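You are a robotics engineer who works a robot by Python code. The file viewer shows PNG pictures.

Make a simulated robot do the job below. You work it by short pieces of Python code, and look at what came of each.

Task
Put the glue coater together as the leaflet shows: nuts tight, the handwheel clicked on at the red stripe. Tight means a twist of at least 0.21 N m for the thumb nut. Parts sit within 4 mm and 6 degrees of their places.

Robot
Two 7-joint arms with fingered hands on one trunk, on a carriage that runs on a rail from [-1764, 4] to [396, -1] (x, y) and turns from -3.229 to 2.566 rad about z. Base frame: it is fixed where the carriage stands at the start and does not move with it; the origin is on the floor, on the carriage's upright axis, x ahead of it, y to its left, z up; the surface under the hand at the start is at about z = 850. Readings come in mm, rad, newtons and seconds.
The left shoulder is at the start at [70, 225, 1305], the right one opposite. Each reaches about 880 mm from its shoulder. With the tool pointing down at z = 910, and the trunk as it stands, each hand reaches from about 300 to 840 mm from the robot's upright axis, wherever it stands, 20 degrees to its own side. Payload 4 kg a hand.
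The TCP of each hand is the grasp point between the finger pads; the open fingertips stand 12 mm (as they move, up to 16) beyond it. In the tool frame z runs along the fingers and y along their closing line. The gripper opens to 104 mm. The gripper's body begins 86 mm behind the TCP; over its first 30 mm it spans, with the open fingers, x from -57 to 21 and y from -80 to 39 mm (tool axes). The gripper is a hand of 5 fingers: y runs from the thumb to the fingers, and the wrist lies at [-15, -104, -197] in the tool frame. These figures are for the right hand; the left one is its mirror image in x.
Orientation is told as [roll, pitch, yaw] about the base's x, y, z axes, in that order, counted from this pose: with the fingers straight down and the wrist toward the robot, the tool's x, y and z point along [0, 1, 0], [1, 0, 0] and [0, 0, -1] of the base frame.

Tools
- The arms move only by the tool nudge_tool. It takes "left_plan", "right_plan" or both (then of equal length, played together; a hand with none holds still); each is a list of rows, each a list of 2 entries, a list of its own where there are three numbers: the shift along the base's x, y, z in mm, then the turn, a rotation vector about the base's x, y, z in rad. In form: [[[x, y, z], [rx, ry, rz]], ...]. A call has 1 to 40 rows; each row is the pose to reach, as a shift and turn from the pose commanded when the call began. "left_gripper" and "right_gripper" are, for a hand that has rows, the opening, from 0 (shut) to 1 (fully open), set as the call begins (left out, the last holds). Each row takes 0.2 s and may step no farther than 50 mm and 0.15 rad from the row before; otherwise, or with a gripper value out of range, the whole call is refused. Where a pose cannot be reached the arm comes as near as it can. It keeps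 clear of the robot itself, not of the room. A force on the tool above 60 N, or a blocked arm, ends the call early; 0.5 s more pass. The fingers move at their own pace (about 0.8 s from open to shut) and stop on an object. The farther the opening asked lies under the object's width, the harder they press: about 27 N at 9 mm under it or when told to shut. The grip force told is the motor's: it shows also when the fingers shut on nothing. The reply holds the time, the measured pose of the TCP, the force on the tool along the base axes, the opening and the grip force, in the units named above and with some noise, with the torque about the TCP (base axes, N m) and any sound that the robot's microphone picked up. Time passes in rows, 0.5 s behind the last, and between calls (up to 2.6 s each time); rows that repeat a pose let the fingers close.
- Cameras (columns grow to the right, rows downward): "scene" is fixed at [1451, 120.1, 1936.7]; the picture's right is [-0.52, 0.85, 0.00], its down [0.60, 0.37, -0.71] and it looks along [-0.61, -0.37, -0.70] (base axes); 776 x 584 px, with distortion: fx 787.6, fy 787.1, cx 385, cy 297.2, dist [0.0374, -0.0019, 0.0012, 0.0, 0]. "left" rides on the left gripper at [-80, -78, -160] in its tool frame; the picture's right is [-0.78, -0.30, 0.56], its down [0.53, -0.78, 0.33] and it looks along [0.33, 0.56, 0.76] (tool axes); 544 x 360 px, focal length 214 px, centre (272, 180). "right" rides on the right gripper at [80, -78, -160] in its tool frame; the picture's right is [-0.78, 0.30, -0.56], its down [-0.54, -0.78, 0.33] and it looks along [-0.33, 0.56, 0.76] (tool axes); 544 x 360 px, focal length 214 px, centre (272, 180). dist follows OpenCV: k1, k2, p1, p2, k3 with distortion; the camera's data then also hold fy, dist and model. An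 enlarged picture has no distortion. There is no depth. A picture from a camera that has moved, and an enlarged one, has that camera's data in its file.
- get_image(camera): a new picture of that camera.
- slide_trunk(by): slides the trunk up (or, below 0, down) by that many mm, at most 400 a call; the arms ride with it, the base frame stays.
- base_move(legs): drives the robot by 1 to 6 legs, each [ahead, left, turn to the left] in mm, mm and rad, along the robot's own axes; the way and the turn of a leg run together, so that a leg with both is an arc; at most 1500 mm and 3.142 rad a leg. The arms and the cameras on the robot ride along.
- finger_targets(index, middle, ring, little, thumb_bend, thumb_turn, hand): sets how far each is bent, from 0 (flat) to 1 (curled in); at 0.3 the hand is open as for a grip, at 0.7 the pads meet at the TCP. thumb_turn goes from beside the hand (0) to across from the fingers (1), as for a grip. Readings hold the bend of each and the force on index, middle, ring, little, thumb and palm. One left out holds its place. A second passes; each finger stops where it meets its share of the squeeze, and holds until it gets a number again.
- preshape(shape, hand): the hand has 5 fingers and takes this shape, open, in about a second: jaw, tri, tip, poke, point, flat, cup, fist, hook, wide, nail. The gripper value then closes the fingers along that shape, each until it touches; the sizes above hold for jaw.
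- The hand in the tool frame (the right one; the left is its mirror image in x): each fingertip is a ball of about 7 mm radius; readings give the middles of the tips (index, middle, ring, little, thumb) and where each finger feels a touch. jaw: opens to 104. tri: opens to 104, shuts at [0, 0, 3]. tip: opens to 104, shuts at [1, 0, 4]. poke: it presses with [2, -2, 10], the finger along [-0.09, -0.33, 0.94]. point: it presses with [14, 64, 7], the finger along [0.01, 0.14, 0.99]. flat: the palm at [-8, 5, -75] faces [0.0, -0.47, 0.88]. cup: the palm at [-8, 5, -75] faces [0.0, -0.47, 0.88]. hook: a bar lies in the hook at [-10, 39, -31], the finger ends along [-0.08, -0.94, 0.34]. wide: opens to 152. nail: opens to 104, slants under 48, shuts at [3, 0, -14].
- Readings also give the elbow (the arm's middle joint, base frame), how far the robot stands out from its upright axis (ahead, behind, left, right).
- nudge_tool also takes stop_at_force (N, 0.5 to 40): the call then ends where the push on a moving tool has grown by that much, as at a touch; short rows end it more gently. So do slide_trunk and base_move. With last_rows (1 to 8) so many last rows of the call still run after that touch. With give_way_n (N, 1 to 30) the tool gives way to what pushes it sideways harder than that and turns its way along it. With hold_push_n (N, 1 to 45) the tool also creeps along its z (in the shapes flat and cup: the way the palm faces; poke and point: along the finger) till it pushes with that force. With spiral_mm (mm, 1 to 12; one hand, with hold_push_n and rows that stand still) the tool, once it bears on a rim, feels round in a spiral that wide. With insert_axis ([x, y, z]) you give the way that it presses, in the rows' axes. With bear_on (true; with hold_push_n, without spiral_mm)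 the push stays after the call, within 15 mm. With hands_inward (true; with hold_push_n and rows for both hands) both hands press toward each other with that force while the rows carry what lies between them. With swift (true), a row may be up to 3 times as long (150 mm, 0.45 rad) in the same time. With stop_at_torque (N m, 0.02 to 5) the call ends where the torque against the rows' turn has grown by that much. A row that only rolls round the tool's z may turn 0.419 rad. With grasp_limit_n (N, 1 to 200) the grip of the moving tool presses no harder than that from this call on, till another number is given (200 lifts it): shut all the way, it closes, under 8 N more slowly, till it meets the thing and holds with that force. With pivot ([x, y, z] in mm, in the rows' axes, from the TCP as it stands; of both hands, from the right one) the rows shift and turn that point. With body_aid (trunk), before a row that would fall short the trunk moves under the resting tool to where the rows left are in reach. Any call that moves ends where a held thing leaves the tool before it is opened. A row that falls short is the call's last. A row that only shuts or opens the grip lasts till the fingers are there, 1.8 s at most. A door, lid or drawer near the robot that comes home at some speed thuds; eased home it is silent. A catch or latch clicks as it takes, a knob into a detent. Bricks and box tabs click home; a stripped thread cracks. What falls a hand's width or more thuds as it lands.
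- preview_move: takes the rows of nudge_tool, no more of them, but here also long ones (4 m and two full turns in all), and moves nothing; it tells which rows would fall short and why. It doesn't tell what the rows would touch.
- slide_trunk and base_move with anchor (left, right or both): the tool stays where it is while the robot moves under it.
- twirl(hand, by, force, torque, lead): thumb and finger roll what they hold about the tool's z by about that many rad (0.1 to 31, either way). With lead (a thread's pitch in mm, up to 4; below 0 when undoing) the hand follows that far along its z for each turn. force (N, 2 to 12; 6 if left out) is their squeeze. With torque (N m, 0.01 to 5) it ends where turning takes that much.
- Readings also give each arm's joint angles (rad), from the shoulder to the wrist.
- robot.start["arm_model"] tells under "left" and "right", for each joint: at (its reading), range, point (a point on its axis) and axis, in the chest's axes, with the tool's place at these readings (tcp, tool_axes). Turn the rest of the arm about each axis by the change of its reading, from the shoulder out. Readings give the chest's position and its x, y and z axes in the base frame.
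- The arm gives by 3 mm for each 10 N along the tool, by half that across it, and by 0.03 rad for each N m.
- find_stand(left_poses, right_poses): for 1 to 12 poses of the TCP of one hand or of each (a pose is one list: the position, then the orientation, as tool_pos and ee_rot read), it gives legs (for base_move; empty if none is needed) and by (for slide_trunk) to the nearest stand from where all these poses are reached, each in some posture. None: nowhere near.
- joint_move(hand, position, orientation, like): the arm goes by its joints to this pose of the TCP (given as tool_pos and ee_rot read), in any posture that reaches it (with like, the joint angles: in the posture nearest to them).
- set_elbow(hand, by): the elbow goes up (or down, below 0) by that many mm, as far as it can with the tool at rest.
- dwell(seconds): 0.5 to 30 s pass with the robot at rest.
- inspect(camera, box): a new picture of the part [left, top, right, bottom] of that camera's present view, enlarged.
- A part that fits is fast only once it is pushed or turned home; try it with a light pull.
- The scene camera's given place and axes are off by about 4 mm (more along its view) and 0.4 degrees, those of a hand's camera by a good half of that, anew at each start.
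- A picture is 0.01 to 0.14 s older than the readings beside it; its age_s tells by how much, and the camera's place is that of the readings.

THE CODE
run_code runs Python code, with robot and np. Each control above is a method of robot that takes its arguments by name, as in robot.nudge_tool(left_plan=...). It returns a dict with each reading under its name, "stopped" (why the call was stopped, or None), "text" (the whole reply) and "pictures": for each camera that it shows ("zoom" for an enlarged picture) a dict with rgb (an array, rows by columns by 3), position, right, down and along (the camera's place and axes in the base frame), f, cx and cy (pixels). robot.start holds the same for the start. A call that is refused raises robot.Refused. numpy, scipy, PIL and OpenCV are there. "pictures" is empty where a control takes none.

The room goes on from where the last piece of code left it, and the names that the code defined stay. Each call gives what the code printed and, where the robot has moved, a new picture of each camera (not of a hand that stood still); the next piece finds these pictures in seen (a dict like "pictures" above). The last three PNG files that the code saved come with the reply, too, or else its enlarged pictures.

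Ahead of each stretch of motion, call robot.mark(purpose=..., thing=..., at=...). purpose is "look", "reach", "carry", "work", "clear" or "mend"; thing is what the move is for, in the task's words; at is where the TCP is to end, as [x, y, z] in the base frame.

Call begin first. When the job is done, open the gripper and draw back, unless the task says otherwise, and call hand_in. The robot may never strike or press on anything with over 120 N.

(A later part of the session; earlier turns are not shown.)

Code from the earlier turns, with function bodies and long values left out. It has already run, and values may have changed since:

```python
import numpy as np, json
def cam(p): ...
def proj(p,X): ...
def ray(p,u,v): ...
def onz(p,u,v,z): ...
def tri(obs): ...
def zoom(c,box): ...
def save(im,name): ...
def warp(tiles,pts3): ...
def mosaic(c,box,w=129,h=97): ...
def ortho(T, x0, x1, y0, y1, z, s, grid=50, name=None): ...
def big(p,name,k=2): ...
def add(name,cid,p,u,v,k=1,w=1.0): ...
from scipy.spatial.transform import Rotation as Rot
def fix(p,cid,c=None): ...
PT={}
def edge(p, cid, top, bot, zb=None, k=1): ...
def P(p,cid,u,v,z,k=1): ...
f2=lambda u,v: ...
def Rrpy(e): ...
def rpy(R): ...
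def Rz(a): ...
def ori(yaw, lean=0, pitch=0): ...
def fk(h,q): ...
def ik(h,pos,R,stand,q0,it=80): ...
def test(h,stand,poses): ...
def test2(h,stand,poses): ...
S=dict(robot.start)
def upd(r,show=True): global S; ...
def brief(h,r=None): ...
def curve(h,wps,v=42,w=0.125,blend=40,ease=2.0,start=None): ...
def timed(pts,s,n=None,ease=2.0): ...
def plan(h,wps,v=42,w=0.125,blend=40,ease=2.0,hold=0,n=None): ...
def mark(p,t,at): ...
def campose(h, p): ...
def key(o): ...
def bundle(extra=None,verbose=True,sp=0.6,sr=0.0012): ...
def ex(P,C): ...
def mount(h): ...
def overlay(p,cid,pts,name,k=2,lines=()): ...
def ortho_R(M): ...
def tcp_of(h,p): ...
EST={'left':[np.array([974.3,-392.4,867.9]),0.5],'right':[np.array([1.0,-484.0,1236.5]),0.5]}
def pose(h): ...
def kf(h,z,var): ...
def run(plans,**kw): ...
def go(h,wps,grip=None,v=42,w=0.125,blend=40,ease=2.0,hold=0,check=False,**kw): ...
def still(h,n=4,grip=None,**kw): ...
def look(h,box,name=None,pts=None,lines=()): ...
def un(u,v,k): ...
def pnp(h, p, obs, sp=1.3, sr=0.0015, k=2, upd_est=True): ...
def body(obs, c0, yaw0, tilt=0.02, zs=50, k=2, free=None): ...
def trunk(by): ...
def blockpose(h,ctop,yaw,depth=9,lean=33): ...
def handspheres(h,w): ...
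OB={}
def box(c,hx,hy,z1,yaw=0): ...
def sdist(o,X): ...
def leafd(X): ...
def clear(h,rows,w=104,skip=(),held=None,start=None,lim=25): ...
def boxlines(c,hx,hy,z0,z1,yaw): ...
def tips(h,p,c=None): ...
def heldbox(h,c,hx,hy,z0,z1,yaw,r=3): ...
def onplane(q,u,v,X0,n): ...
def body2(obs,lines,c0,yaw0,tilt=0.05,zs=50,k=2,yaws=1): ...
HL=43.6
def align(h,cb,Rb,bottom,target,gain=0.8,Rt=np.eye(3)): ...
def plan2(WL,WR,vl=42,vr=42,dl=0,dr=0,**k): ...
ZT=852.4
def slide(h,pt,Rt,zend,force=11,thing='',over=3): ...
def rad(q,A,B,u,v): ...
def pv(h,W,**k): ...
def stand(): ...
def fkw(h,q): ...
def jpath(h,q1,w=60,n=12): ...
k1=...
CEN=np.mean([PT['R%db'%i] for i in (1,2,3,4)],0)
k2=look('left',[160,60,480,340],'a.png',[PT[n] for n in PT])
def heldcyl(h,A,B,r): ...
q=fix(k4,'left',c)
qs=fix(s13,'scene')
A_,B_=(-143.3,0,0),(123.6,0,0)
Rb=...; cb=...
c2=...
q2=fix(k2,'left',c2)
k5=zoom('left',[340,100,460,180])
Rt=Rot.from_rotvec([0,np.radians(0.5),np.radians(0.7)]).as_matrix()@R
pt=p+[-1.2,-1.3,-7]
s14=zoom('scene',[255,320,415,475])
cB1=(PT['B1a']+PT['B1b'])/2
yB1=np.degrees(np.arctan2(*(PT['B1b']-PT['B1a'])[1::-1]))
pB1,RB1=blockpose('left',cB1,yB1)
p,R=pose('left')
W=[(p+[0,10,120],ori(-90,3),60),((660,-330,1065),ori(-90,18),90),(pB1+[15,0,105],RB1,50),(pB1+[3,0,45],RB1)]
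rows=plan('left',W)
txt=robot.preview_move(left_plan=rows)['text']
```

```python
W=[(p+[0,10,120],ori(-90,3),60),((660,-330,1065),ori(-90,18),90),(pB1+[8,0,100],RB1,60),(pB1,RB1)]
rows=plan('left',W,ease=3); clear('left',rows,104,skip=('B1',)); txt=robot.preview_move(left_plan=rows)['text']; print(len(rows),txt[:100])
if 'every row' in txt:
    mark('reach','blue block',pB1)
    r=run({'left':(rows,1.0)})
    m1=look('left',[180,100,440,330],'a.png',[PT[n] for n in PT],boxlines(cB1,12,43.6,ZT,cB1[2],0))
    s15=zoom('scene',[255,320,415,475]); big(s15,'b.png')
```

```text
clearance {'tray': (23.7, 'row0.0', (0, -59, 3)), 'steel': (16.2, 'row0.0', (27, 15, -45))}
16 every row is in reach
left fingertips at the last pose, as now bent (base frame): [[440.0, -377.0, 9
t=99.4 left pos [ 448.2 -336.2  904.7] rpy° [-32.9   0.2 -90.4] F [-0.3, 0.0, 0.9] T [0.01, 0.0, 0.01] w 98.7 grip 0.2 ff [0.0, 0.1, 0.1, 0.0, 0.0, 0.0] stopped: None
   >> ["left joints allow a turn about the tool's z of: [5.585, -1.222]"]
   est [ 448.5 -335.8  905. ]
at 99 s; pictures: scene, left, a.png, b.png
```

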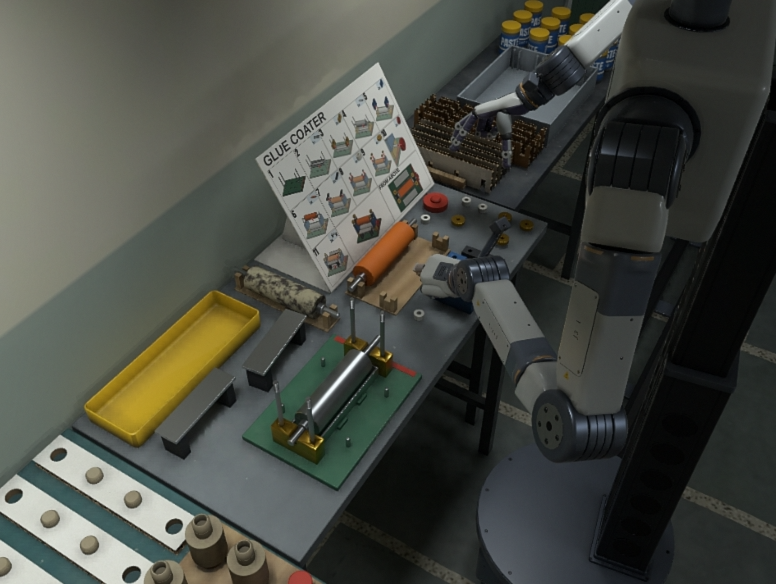

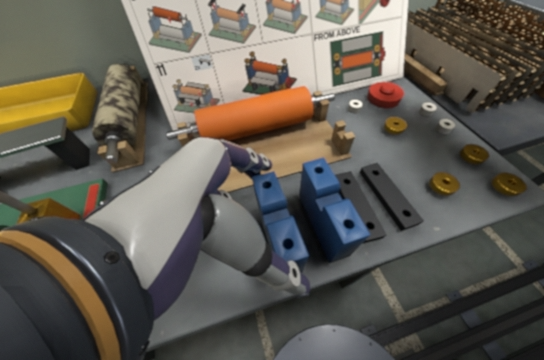

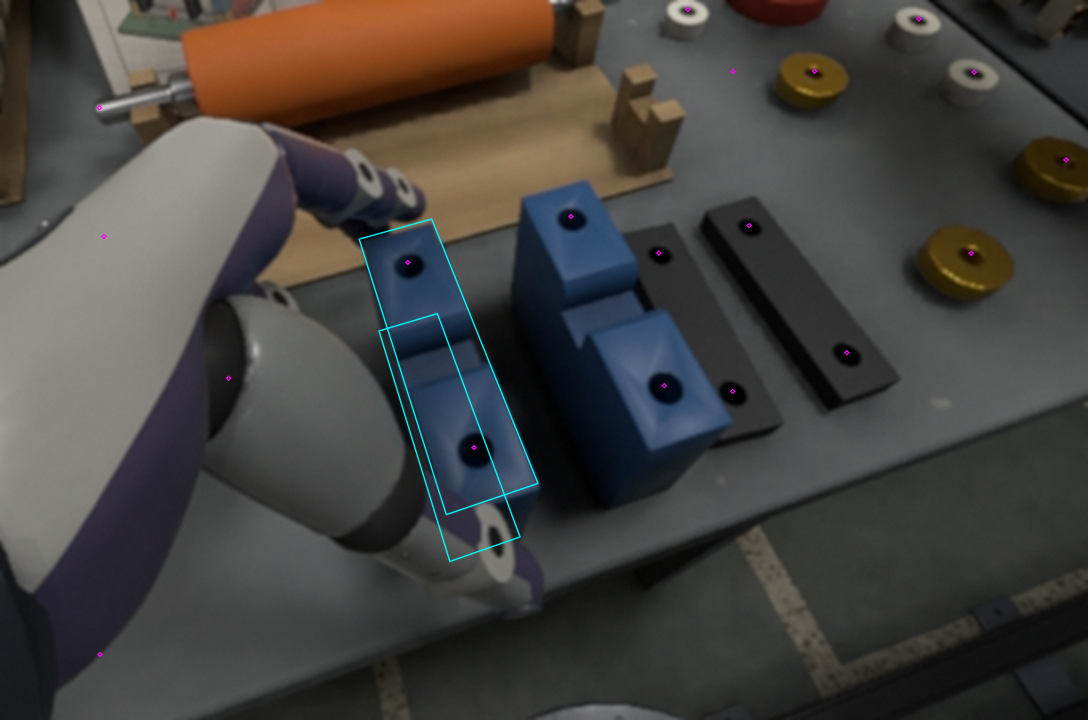

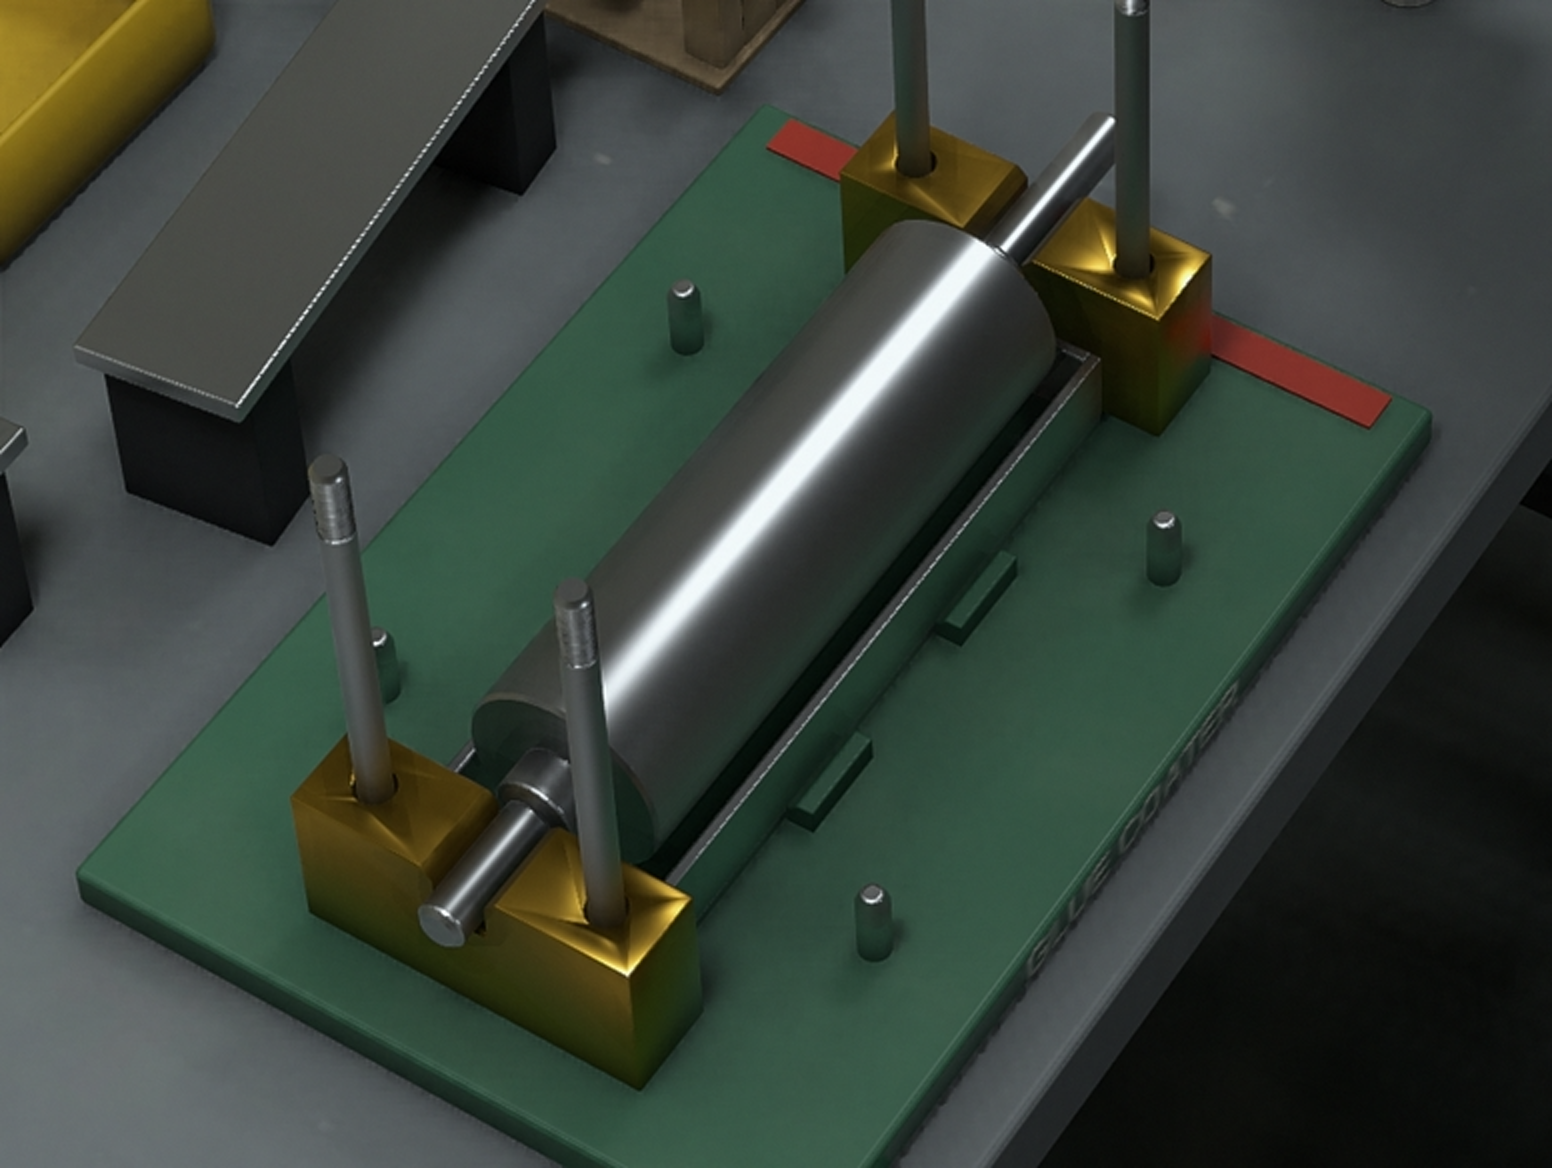

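```python
ob=[('B1a',476,450),('B1b',409,265),('B2a',666,387),('B2b',571,218),('K1a',733,392),('K1b',659,254),('K2a',847,354),('K2b',749,226),('N0',968,253),('N1',813,72),('S1',686,11),('S2',916,19),('S3',971,72),('N2',1064,159)]
for n,u,v in ob: add(n,'left',m1,u,v,2)
add('K1a','left',k1,877,679,2)
s=bundle(ex,verbose='KNS',sp=1.1)
c=pnp('left',m1,[(m1,)+o for o in ob])
r=still('left',2,grip=0.0,grasp_limit_n=20)
m2=zoom('left',[235,165,325,225]); m3=zoom('left',[240,210,330,270]); big(m2,'a.png'); big(m3,'b.png')
held=heldbox('left',cB1,12,44,ZT,cB1[2],0); del OB['B1']
FAR=(PT['R3t']+PT['R4t'])/2; NEAR=(PT['R1t']+PT['R2t'])/2
p,R=pose('left'); dR=Rz(np.radians(-90.1-yB1)); Rf=dR@R; off=dR@(cB1-p)
hov=np.r_[FAR[:2]-off[:2],FAR[2]+8+(p[2]-ZT)]; print(hov)
W=[(p+[8,0,110],R,60),((640,-330,1088),R,90),(hov+[-15,0,18],Rf,20),(hov,Rf)]
rows=plan('left',W,v=38); clear('left',rows,87,held=held,skip=('table',)); txt=robot.preview_move(left_plan=rows)['text']; print(len(rows),txt[:200])
```

```text
rms 0.7987177045119213
scene [0.14 1.05 4.18] [ 7.1  0.  -0.3]
left [ 0.88  1.33 -5.07] [-3.7 -2.1 -2.4]
right [-1.95  0.97 -2.59] [ 4.5 -1.1 -0. ]
   left [ 339.2 -355.1 1127.5] [-0.1  0.6 -0.2] [-0.4 -0.2 -0.4]
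   left [ 349.6 -455.3 1357.8] [ 0.3 -0.3  1. ] [ 0.1  0.2 -0.5]
   left [ 441.8 -120.5 1357.3] [-0.1  0.3  1. ] [ 1.2 -1.2 -0.8]
   left [ 468.3 -257.2 1082.4] [-0.5 -0.6 -0.6] [0.3 1.2 2.1]
   left [ 507.7 -255.9 1107.4] [-0.3  0.1 -0.9] [-0.4 -1.3  1. ]
   left [ 695.6 -310.2 1060.1] [0.2 1.8 0.7] [ 0.1  0.2 -0. ]
   left [ 696.6 -307.6 1085.1] [-0.2 -0.8  0.2] [ 0.3  0.8 -0.3]
   left [ 705.7 -308.9 1042. ] [ 0.1 -0.7 -0.7] [-0.9 -0.3 -1.4]
   left [ 905.3 -310.1 1225.9] [0.5 0.2 0.3] [-0.1  0.1 -0.6]
   left [ 907.2 -307.2 1071.5] [-0.2 -0.3 -1.2] [-0.4 -0.1  0.1]
   left [ 908.2 -306.  1198.7] [ 0.6 -0.5  0.4] [-0.4  0.2  0.8]
   left [1051.6 -307.8 1096.1] [-0.8  1.3 -0.4] [-0.3  0.6  0.2]
   left [1051.8 -313.9 1027.9] [ 0.9 -0.5 -0.3] [ 0.3 -0.5 -0.5]
   right [  68.2 -393.2 1396.6] [-0.3 -0.7  0.2] [ 0.4 -0.1  0.2]
   right [ 334.9 -387.4 1396.9] [-0.8  1.4 -0.2] [-0.5 -1.  -0.2]
   right [ 581.5 -306.9 1107. ] [-0.   0.2  0.2] [0.9 0.2 0.2]
   right [ 652.  -306.3 1072.7] [ 0.3 -0.2  0.3] [-0.5  0.5 -0.3]
   right [ 653.  -310.1 1225.2] [-0.1 -0.3 -0.8] [0.4 0.2 0.1]
K1a [ 348.5 -311.4  861.7] [0.1, 0.0]
K1b [ 344.4 -371.5  861.7] [0.3, 0.3, 0.0, 0.2]
K2a [ 302.8 -311.5  861.6] [0.3, 0.2, 0.2, 0.4]
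K2b [ 303.9 -371.7  861.8] [0.2, 0.5, 0.1, 0.3, 0.2]
N0 [ 234.4 -331.8  863.8] [0.1, 0.2, 0.4]
N1 [ 227.  -439.4  863.9] [0.2, 0.2, 0.1, 0.1, 0.2, 0.0]
N2 [ 164.2 -357.7  863.9] [0.2, 0.2, 0.3]
N3 [ 164.3 -306.6  863.8] [0.1, 0.1]
S0 [ 516.3 -372.6  861.6] [0.1, 0.4, 0.3, 0.4, 0.1, 0.2, 0.3, 0.2, 0.3]
S1 [ 256.2 -503.9  861.7] [0.4, 0.1, 0.4, 0.1, 0.1, 0.3]
S2 [ 153.5 -457.1  861.6] [0.1, 0.2, 0.2]
S3 [ 157.  -415.8  861.7] [0.1, 0.2, 0.3]
ST+ [ 549.  -433.9  884.3] [0.3, 0.7, 0.5]
ST- [ 281.9 -433.4  884.9] [0.1, 0.2, 0.2, 0.2]
pnp [-0.5 -0.6 -0.5] [0.4 1.3 2.5] res [0.1 0.1 0.1 0.1 0.  0.2 0.4 0.2 0.4 0.  0.3 0.2 0.2 0.2] tcp [ 448.4 -335.2  905.3]
t=100.7 left pos [ 448.4 -336.2  904.9] rpy° [-32.9   0.2 -90.4] F [-0.1, 1.3, 0.9] T [-0.02, -0.03, 0.01] w 82.3 grip 19.7 ff [10.0, 10.0, 0.0, 0.0, 20.3, 0.0] stopped: None
   >> ["left joints allow a turn about the tool's z of: [5.585, -1.222]"]
   est [ 448.4 -335.3  905.2]
[ 886.062 -387.606 1070.592]
clearance {'R1': (19.5, 'row9.6', 'held'), 'R3': (8.1, 'row17.0', 'held'), 'R4': (8.2, 'row17.0', 'held')}
17 every row is in reach
left fingertips at the last pose, as now bent (base frame): [[877.0, -436.0, 1072.0], [891.0, -436.0, 1063.0], [940.0, -381.0, 1106.0], [953.0, -380.0, 1105.0], [885.0, -339.0, 1
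at 101 s; pictures: scene, left, a.png, b.png
```

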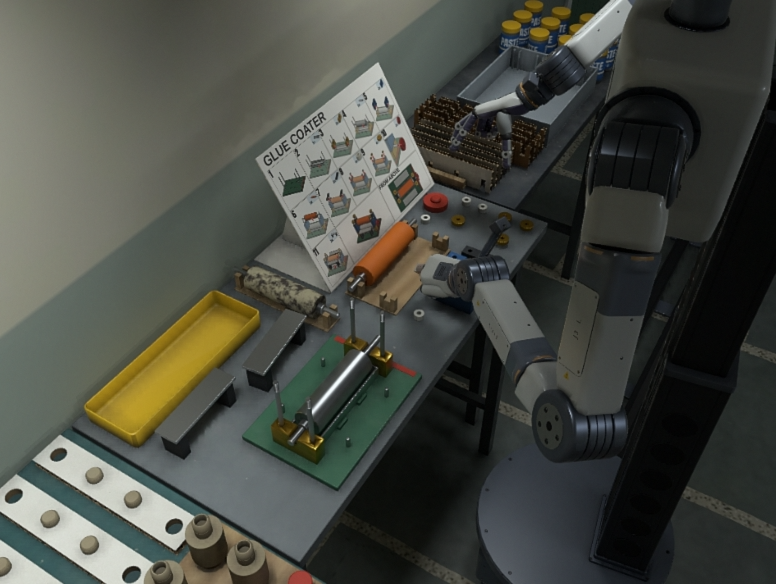

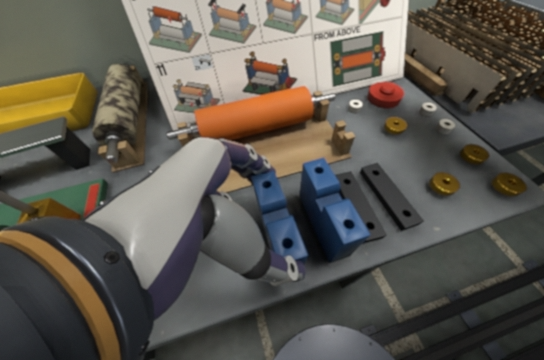

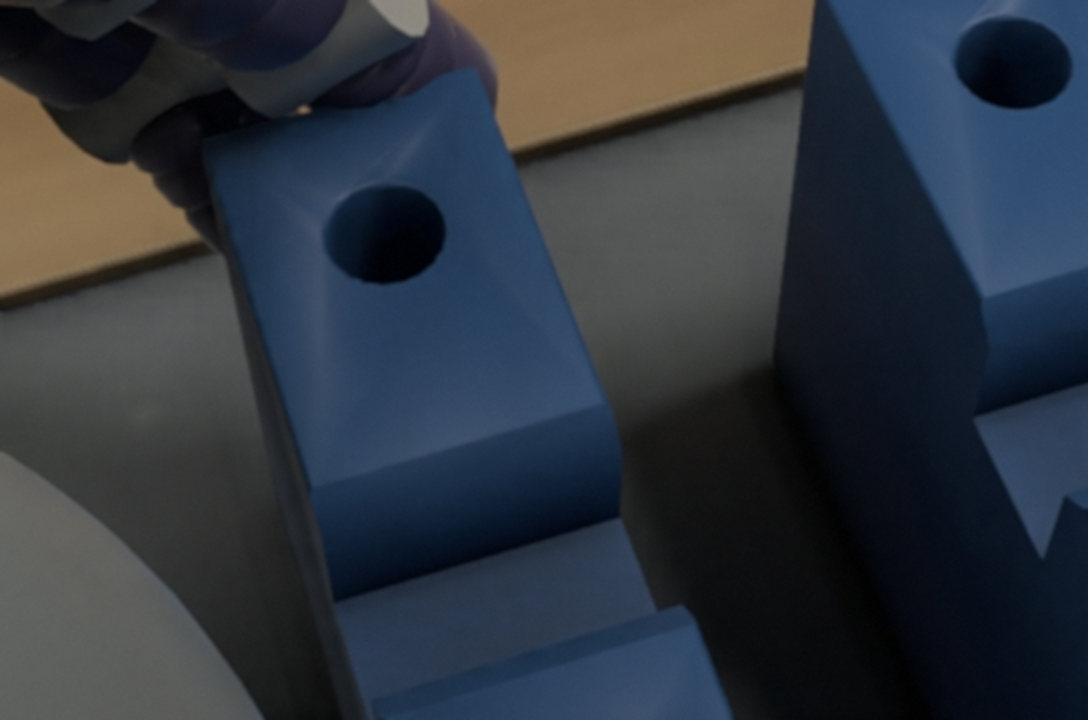

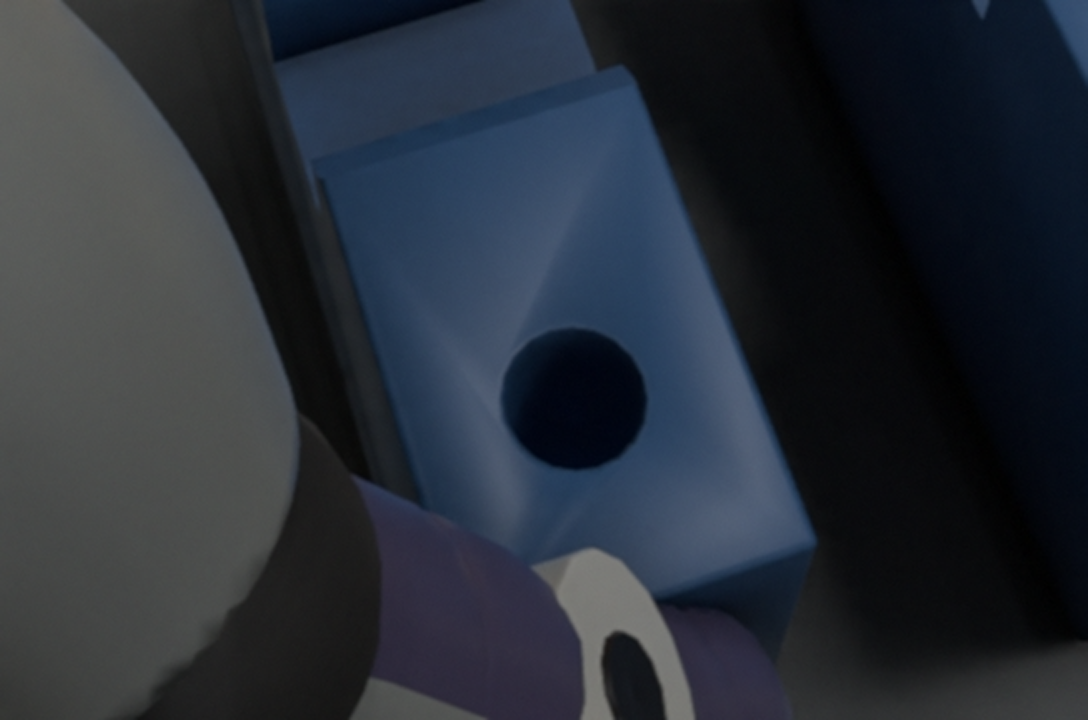

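```python
WL=[(p+[8,0,115],R,60),((630,-325,1094),R,90),(hov+[-15,0,18],Rf,20),(hov,Rf)]
cB2=(PT['B2a']+PT['B2b'])/2; yB2=np.degrees(np.arctan2(*(PT['B2b']-PT['B2a'])[1::-1])); print(cB2,yB2)
pB2,RB2=blockpose('right',cB2,yB2)
WR=[(pB2+[-15,-5,100],RB2,70),(pB2,RB2)]
a=plan('left',WL,v=38); b=[[[0,0,0],[0,0,0]]]*6+plan('right',WR,v=34,ease=3); n=max(len(a),len(b)); a+=[a[-1]]*(n-len(a)); b+=[b[-1]]*(n-len(b))
clear('left',a,87,held=held,skip=('table',)); clear('right',b,104,skip=('B2',)); txt=robot.preview_move(left_plan=a,right_plan=b)['text']; print(n,txt[:200])
if 'every row' in txt:
    mark('carry','blue block',hov)
    r=run({'left':(a,None),'right':(b,1.0)}); print(S['left_joint angles'])
    m4=zoom('left',[235,165,325,225]); m5=zoom('left',[240,210,330,270]); big(m4,'b.png'); big(m5,'c.png')
    m6=look('left',[200,90,440,330],'a.png',[PT[n] for n in PT if n[0] in 'RD' or n=='S0'])
```

```text
[ 392.812 -334.872  914.378] -89.99150339282241
clearance {'R3': (8.1, 'row18.0', 'held'), 'R4': (8.2, 'row17.0', 'held')}
clearance {}
18 every row is in reach
left fingertips at the last pose, as now bent (base frame): [[877.0, -436.0, 1072.0], [891.0, -436.0, 1063.0], [940.0, -381.0, 1106.0], [953.0, -380.0, 1105.0], [885.0, -339.0, 1
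t=104.9 left pos [ 886.6 -387.3 1070.4] rpy° [-33.   -0.1 -90.2] F [0.7, 0.1, -1.6] T [-0.01, -0.02, 0.01] w 81.3 grip 20.5 ff [10.5, 9.6, 0.1, 0.0, 20.0, 0.1] stopped: None
   >> ["left joints allow a turn about the tool's z of: [0.698, -0.873]", "right joints allow a turn about the tool's z of: [2.094, -5.411]"]
   est [ 886.3 -387.4 1070.5]
t=104.9 right pos [ 391.6 -332.6  905.8] rpy° [ 33.    0.  -89.9] F [-0.7, 0.6, 0.5] T [-0.02, -0.01, -0.01] w 97.9 grip 0.0 ff [0.0, 0.1, 0.0, 0.1, 0.0, 0.0] stopped: None
   >> ["left joints allow a turn about the tool's z of: [0.698, -0.873]", "right joints allow a turn about the tool's z of: [2.094, -5.411]"]
   est [ 391.3 -333.4  905.7]
[-0.876, 2.285, -0.347, 1.635, 1.009, 0.78, 1.407]
at 105 s; pictures: scene, right, left, b.png, c.png, a.png
```

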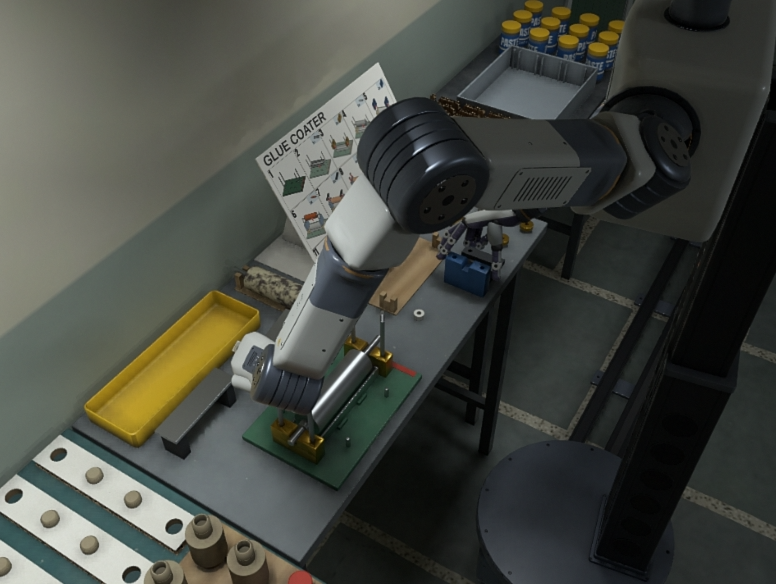

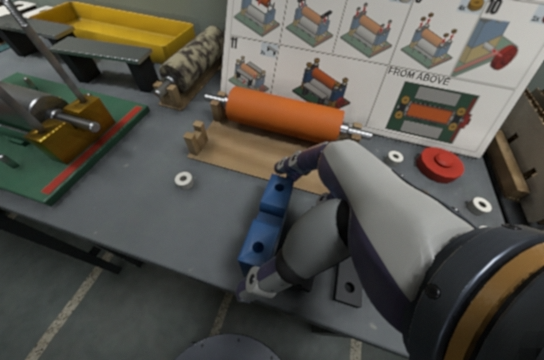

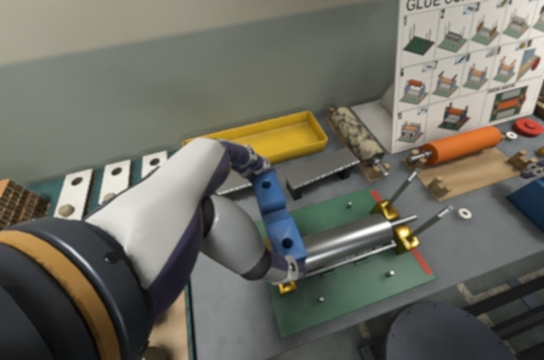

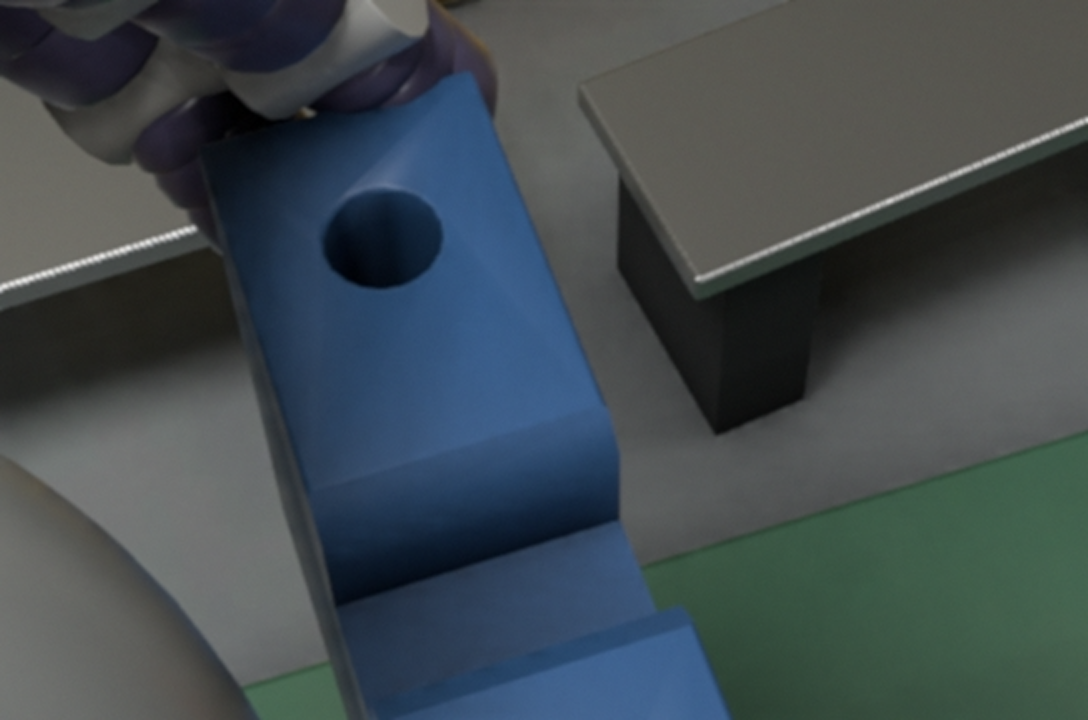

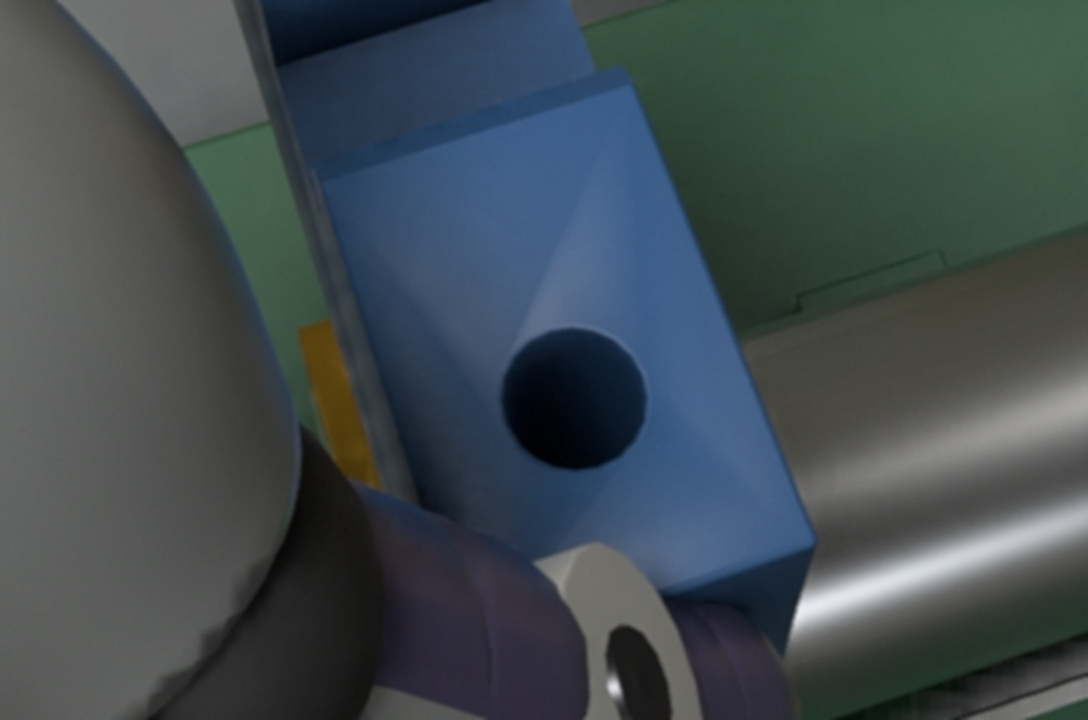

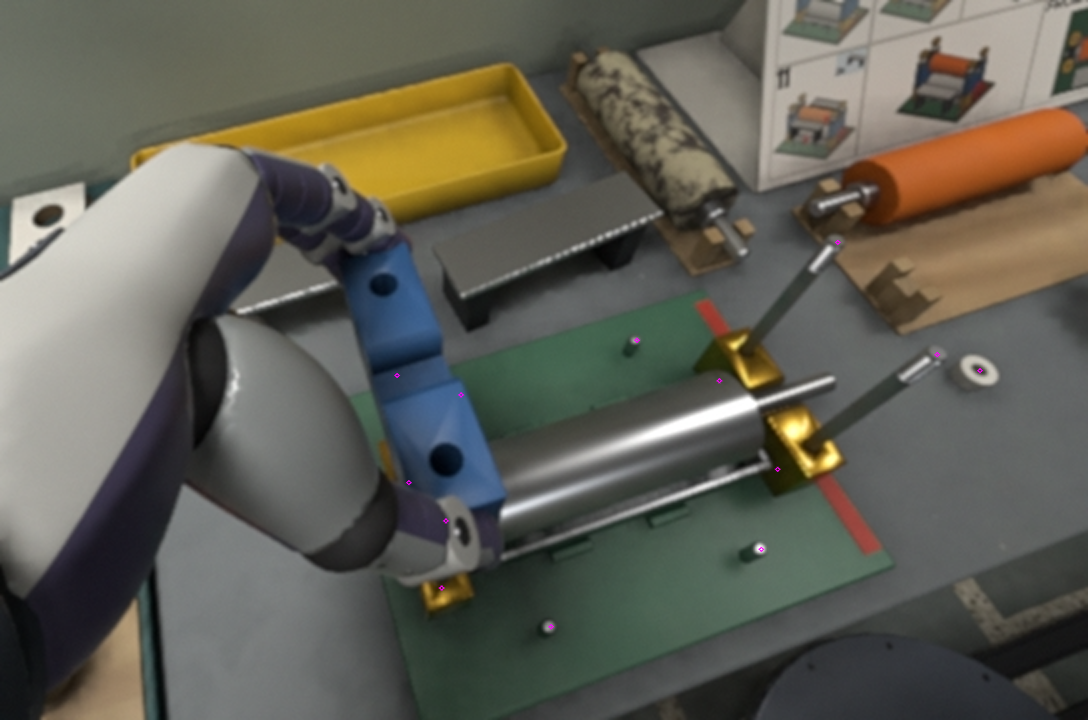

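```python
print(m1['position'],m2['position'])
q2=fix(m2,'left',c); q3=fix(m3,'left',c); HB=62
def bluefit(qa,qb,pts,ln,c0,zs):
    return body2([(qa,(0,-30,0))+pts[0],(qb,(0,30,0))+pts[1],(qa,(12,-HL,0))+pts[2],(qa,(-12,-HL,0))+pts[3],(qb,(-12,HL,0))+pts[4]],
      [(qa,(12,-40,-HB),(12,40,-HB))+ln[0],(qb,(12,-40,-HB),(12,40,-HB))+ln[1],(qb,(-12,HL,0),(-12,HL,-40))+ln[2],(qa,(12,-40,0),(12,40,0))+ln[3],(qb,(12,-40,0),(12,40,0))+ln[4],(qa,(-12,-40,0),(-12,40,0))+ln[5]],c0,0,zs=zs)
cb0,Rb0=bluefit(q2,q3,[(385,233),(574,398),(202,140),(475,68),(816,543)],[(305,590),(372,478),(780,660),(311,489),(424,508),(606,403)],cB1,0.5); print(cB1)
ob=[('D1t',759,549),('D2t',634,341),('D3t',549,627),('R1t',936,355),('R2t',837,243),('S0',978,371),('OR+',815,208)]
for n,u,v in ob: add(n,'left',m6,u,v,2)
c6=pnp('left',m6,[(m6,)+o for o in ob],upd_est=False)
cb,Rb=bluefit(fix(m4,'left',c6),fix(m5,'left',c6),[(382,238),(574,398),(200,145),(472,72),(816,543)],[(329,663),(382,486),(783,660),(310,492),(421,508),(605,406)],[884,-387,1080],1.0)
print('hole bottoms',cb+Rb@[0,30,-HB],cb+Rb@[0,-30,-HB],'rods',PT['R3t'],PT['R4t'])
p,R=pose('left'); pv('left',[(p-[0,0,120],R)],v=8)
```

```text
[ 468.3 -257.2 1082.4] [ 468.4 -257.3 1082.6]
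body [ 447.2 -335.2  914.3] tilt° [ 0.11 -0.04] yaw° -0.49 sd [0.1 0.2 0.3] [0.3 0.1 0.1] res [ 0.1  0.1  0.   0.1 -0.1  0.2  0.2 -0.1  0.2 -0.2 -0.1  0.1 -0.2 -0.3 -0.2  0.4  0.  -0.  -0. ]
[ 446.908 -335.111  914.335]
pnp [ 0.6 -0.3  0.3] [-0.6  0.2 -1.7] res [0.4 1.1 0.1 0.3 0.3 0.4 1. ] tcp [ 885.8 -386.6 1070.6]
body [ 884.7 -386.5 1079.1] tilt° [0.07 0.58] yaw° 0.09 sd [0.1 0.2 0.4] [0.3 0.1 0.1] res [ 0.1 -0.  -0.   0.2 -0.2  0.2  0.2 -0.1  0.1 -0.2  0.1 -0.1 -0.1 -0.4 -0.   0.3  0.   0.  -0.2]
hole bottoms [ 884.043 -356.424 1017.107] [ 884.141 -416.424 1017.033] rods [ 884.575 -357.275 1009.775] [ 884.507 -417.474 1009.816]
17 left hand would fall short: row 11, 12, 13, 14, 15, 16, 17 (row 11: joint 1 at its end (1 is at the shoulder); short by 6.0 mm and 0.0 rad; another posture of the arm reaches the last pose; with body_aid the robot looks for a place from which the rows are in reach)
at 105 s; pictures: scene
```

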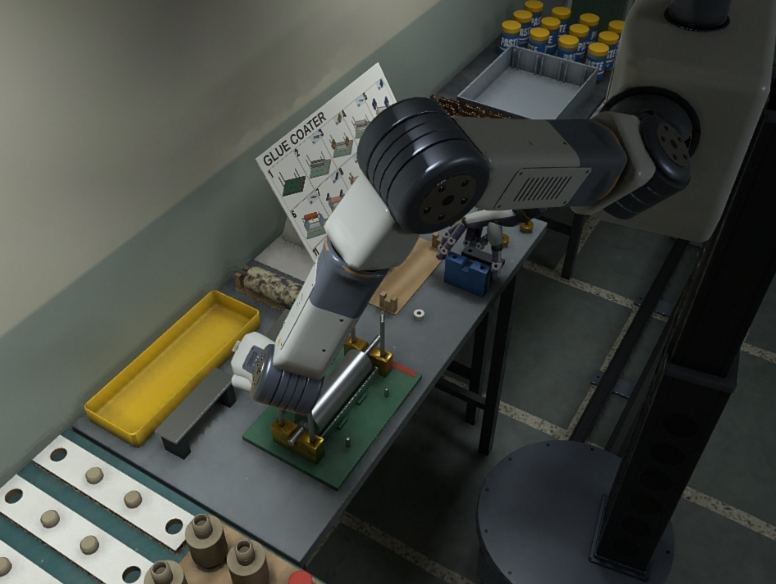

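```python
n1=look('right',[100,100,420,330],'a.png',[PT[n] for n in PT if n[0] in 'BKSO'])
```

```text
at 105 s; pictures: a.png
```

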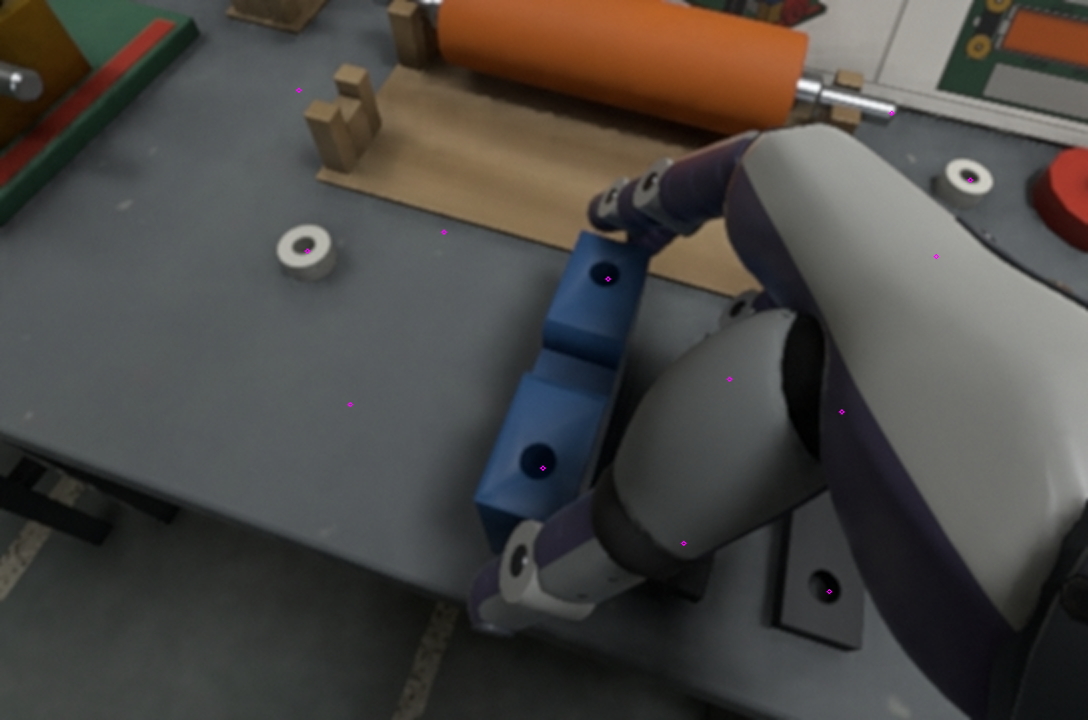

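```python
ob=[('B2a',538,460),('B2b',604,273),('S0',303,246),('S1',968,177),('K2a',825,586),('OR-',891,110)]
for n,u,v in ob: add(n,'right',n1,u,v,2)
cr=pnp('right',n1,[(n1,)+o for o in ob])
mark('reach','second blue block',pB2)
r=run({'right':([[[0,-0.8,0],[0,0,0]],[[0,-1.5,0],[0,0,0]]],0.0)},grasp_limit_n=20)
p,R=pose('right'); offB2=cB2-p; print(offB2)
heldR=heldbox('right',cB2,12,44,ZT,cB2[2],0); del OB['B2']
W=[(p+[0,0,90],R,50),((540,-380,1080),R)]
rows=plan('right',W,v=36); clear('right',rows,87,held=heldR,skip=('table',)); txt=robot.preview_move(right_plan=rows)['text']; print(txt[:100])
if 'every row' in txt:
    mark('carry','second blue block',[540,-380,1080])
    r=run({'right':(rows,None)})
print(S['left_tool_pos'],S['chest position'])
```

```text
pnp [1.  1.7 0.4] [ 0.1  0.2 -1.9] res [0.4 0.1 0.4 0.2 0.3 0.7] tcp [ 391.7 -335.3  905.7]
t=106.0 right pos [ 391.3 -336.1  906.5] rpy° [ 32.8   0.  -90. ] F [0.8, 0.3, -0.5] T [-0.04, 0.01, -0.01] w 91.3 grip 20.3 ff [0.2, 4.8, 0.1, 0.0, 5.0, 0.0] stopped: None
   >> ["right joints allow a turn about the tool's z of: [2.094, -5.411]"]
   est [ 391.6 -336.2  905.8]
[1.256 1.342 8.56 ]
clearance {}
every row is in reach
right fingertips at the last pose, as now bent (base frame): [[549.0, -433.0, 
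t=108.5 right pos [ 539.8 -380.2 1079.2] rpy° [ 32.8   0.1 -90. ] F [-0.9, 0.3, -1.0] T [0.03, 0.03, 0.0] w 89.6 grip 20.2 ff [6.7, 10.8, 0.1, 0.0, 17.8, 0.0] stopped: None
   >> ["right joints allow a turn about the tool's z of: [0.698, -4.712]"]
   est [ 539.9 -380.1 1079.6]
[887.5, -386.6, 1069.9] [395.9, -0.3, 1386.6]
at 109 s; pictures: scene, right
```

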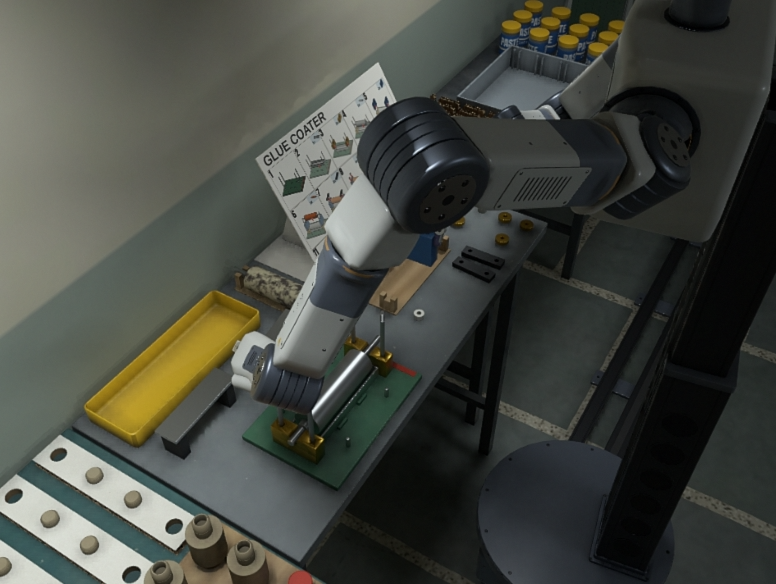

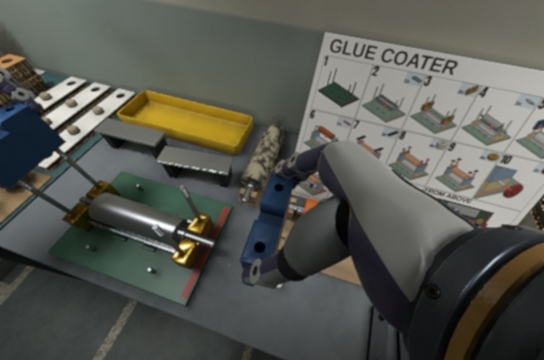

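```python
n2=zoom('right',[200,150,350,310]); big(n2,'a.png')
n3=zoom('right',[0,95,150,235]); overlay(n3,'right',[PT['R3t'],PT['R4t'],PT['D3t'],PT['D4t']],'b.png')
print(S['right_fingertips'],S['right_bend'])
```

```text
[[8.7, 50.9, 4.7], [-9.6, 48.7, 3.8], [-24.9, -3.5, -64.6], [-37.2, -4.9, -71.6], [-0.6, -48.3, 4.3]] [0.35, 0.38, 1.0, 1.0, 0.36, 0.99]
at 109 s; pictures: a.png, b.png
```

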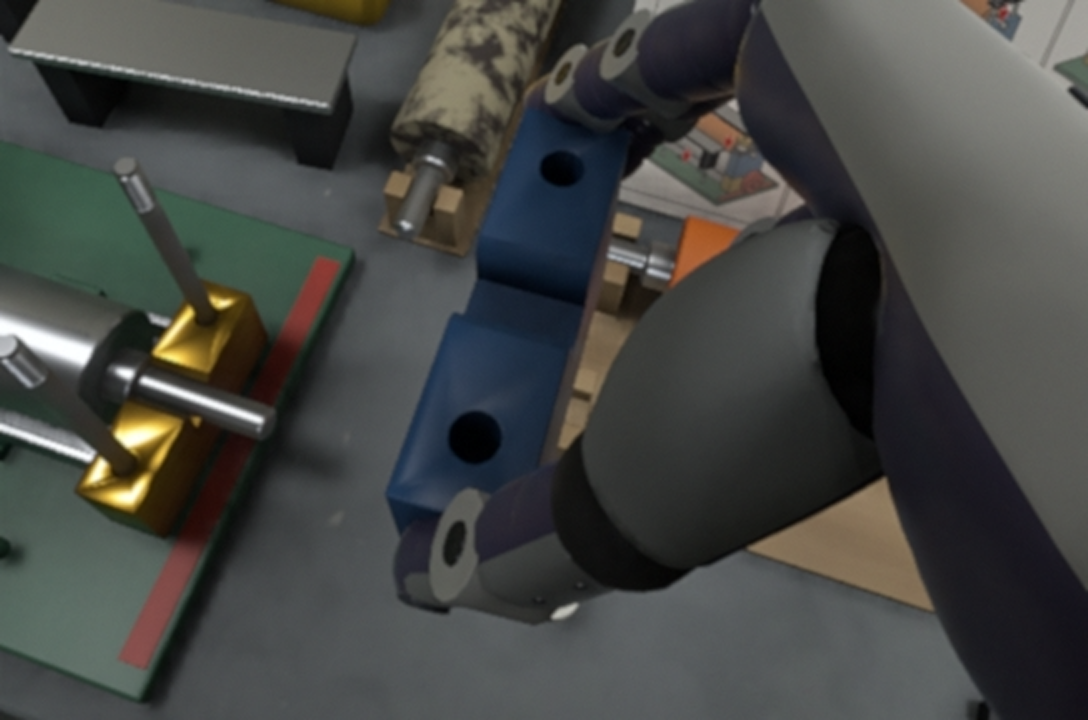

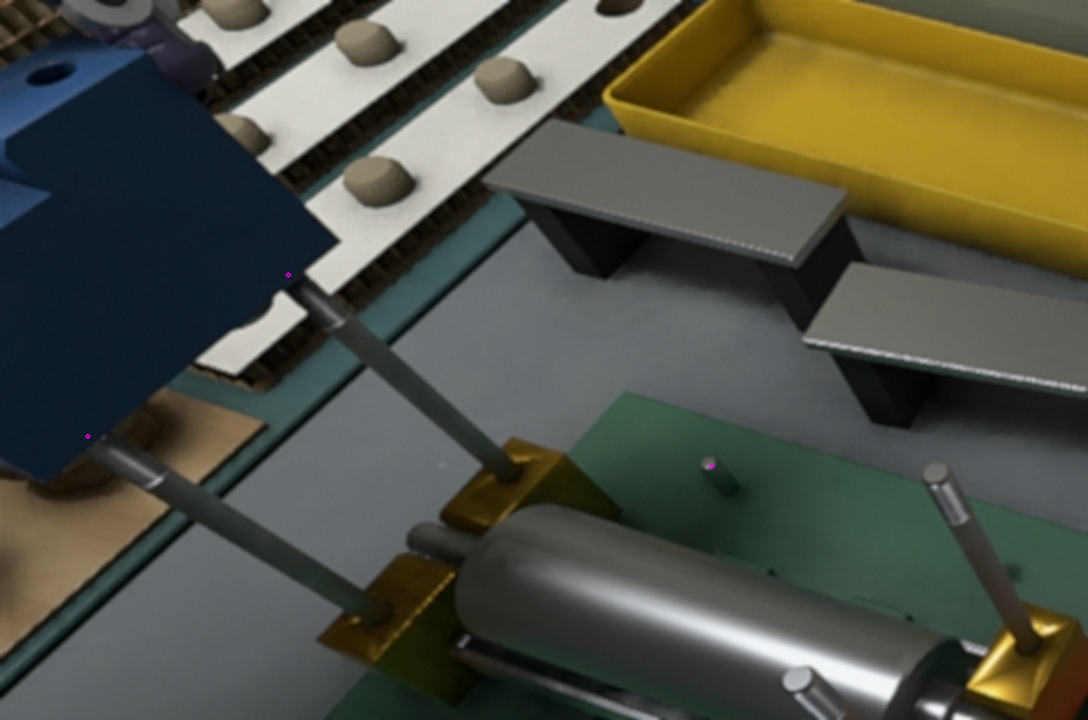

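```python
TH=lambda n:PT[n]-[0,0,21.3]
ob=[(n3,TH('R3t'),156,484),(n3,TH('R4t'),340,325),(n3,'D4t',708,463),(n3,'R2t',936,472),(n3,'R1t',797,680)]
c3=pnp('right',n3,ob,upd_est=False); q=fix(n3,'right',c3)
A=onplane(q,*un(339,241,2),[872.3,0,0],np.array([1,0,0.])); B=onplane(q,*un(48,481,2),[872.3,0,0],np.array([1,0,0.])); print(A,B,(A+B)/2,FAR)
```

```text
pnp [ 0.8 -0.3 -0. ] [-1.8  0.2  1.4] res [0.7 0.5 1.  0.5 0.4] tcp [ 540.3 -380.4 1079.1]
[ 872.3   -429.931 1015.956] [ 872.3   -343.476 1015.364] [ 872.3   -386.704 1015.66 ] [ 884.541 -387.374 1009.795]
at 109 s; pictures: none, as the robot has not moved
```

```python
pt,Rt,B=align('left',cb,Rb,[0,0,-HB],FAR+[0.2,0,2],gain=0.6,Rt=Rz(np.radians(-0.05))); print(pt,B)
r=slide('left',pt,Rt,pt[2]-50,force=18,thing='blue block',over=0)
```

```text
[ 886.671 -388.36  1065.229] [ 884.092 -386.424 1017.07 ]
t=111.7 left pos [ 885.6 -388.3 1015.8] rpy° [-33.1   0.  -90. ] F [0.5, -0.7, -1.7] T [0.03, -0.01, -0.03] w 81.2 grip 20.1 ff [10.2, 9.3, 0.0, 0.0, 19.5, 0.0] stopped: None
   >> ["left joints allow a turn about the tool's z of: [0.175, -1.047]"]
   est [ 886.2 -388.3 1015.5]
at 112 s; pictures: scene, left
```

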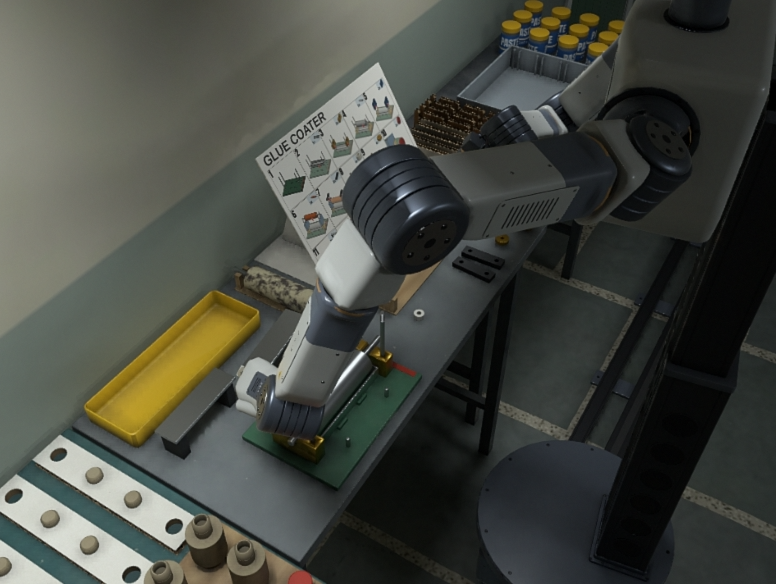

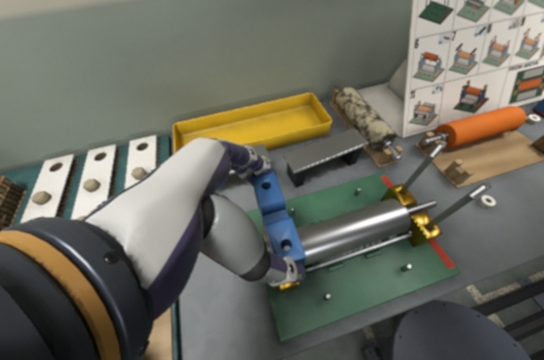

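```python
def trunk(by,**k):
    z0=np.mean([S['chest position'][2]]); r=upd(robot.slide_trunk(by=by,**k))
    for h in EST:
        EST[h][0]=EST[h][0]+[0,0,by]; EST[h][1]+=0.7 if r['stopped'] is None else 100; kf(h,S[h+'_tool_pos'],1.1); brief(h)
    print(S['chest position'])
mark('carry','blue block',[886,-388,956])
trunk(-61,stop_at_force=7)
n4=zoom('right',[0,95,180,255]); overlay(n4,'right',[PT['R3t'],PT['R4t'],PT['D3t'],PT['D4t']],'b.png',lines=boxlines(FAR,12,43.6,902.6,964.6,0))
```

```text
t=116.1 left pos [ 885.8 -389.1  961.2] rpy° [-33.   -0.3 -90.4] F [-1.7, -0.9, 0.9] T [-0.05, -0.01, -0.02] w 82.2 grip 20.1 ff [10.4, 9.1, 0.0, 0.0, 18.9, 0.0] stopped: the force on the tool changed by as much as was asked; the commanded pose is now the measured one
   >> ['stopped: the force on the tool changed by as much as was asked; the commanded pose is now the measured one']
t=116.1 right pos [ 539.1 -378.1 1020.4] rpy° [ 32.8   0.2 -90. ] F [0.1, 0.1, -1.5] T [0.04, -0.01, -0.01] w 89.6 grip 20.4 ff [6.3, 10.8, 0.1, 0.0, 17.2, 0.1] stopped: the force on the tool changed by as much as was asked; the commanded pose is now the measured one
   >> ['stopped: the force on the tool changed by as much as was asked; the commanded pose is now the measured one']
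[394.6, -0.7, 1326.8]
at 116 s; pictures: scene, right, left, b.png
```

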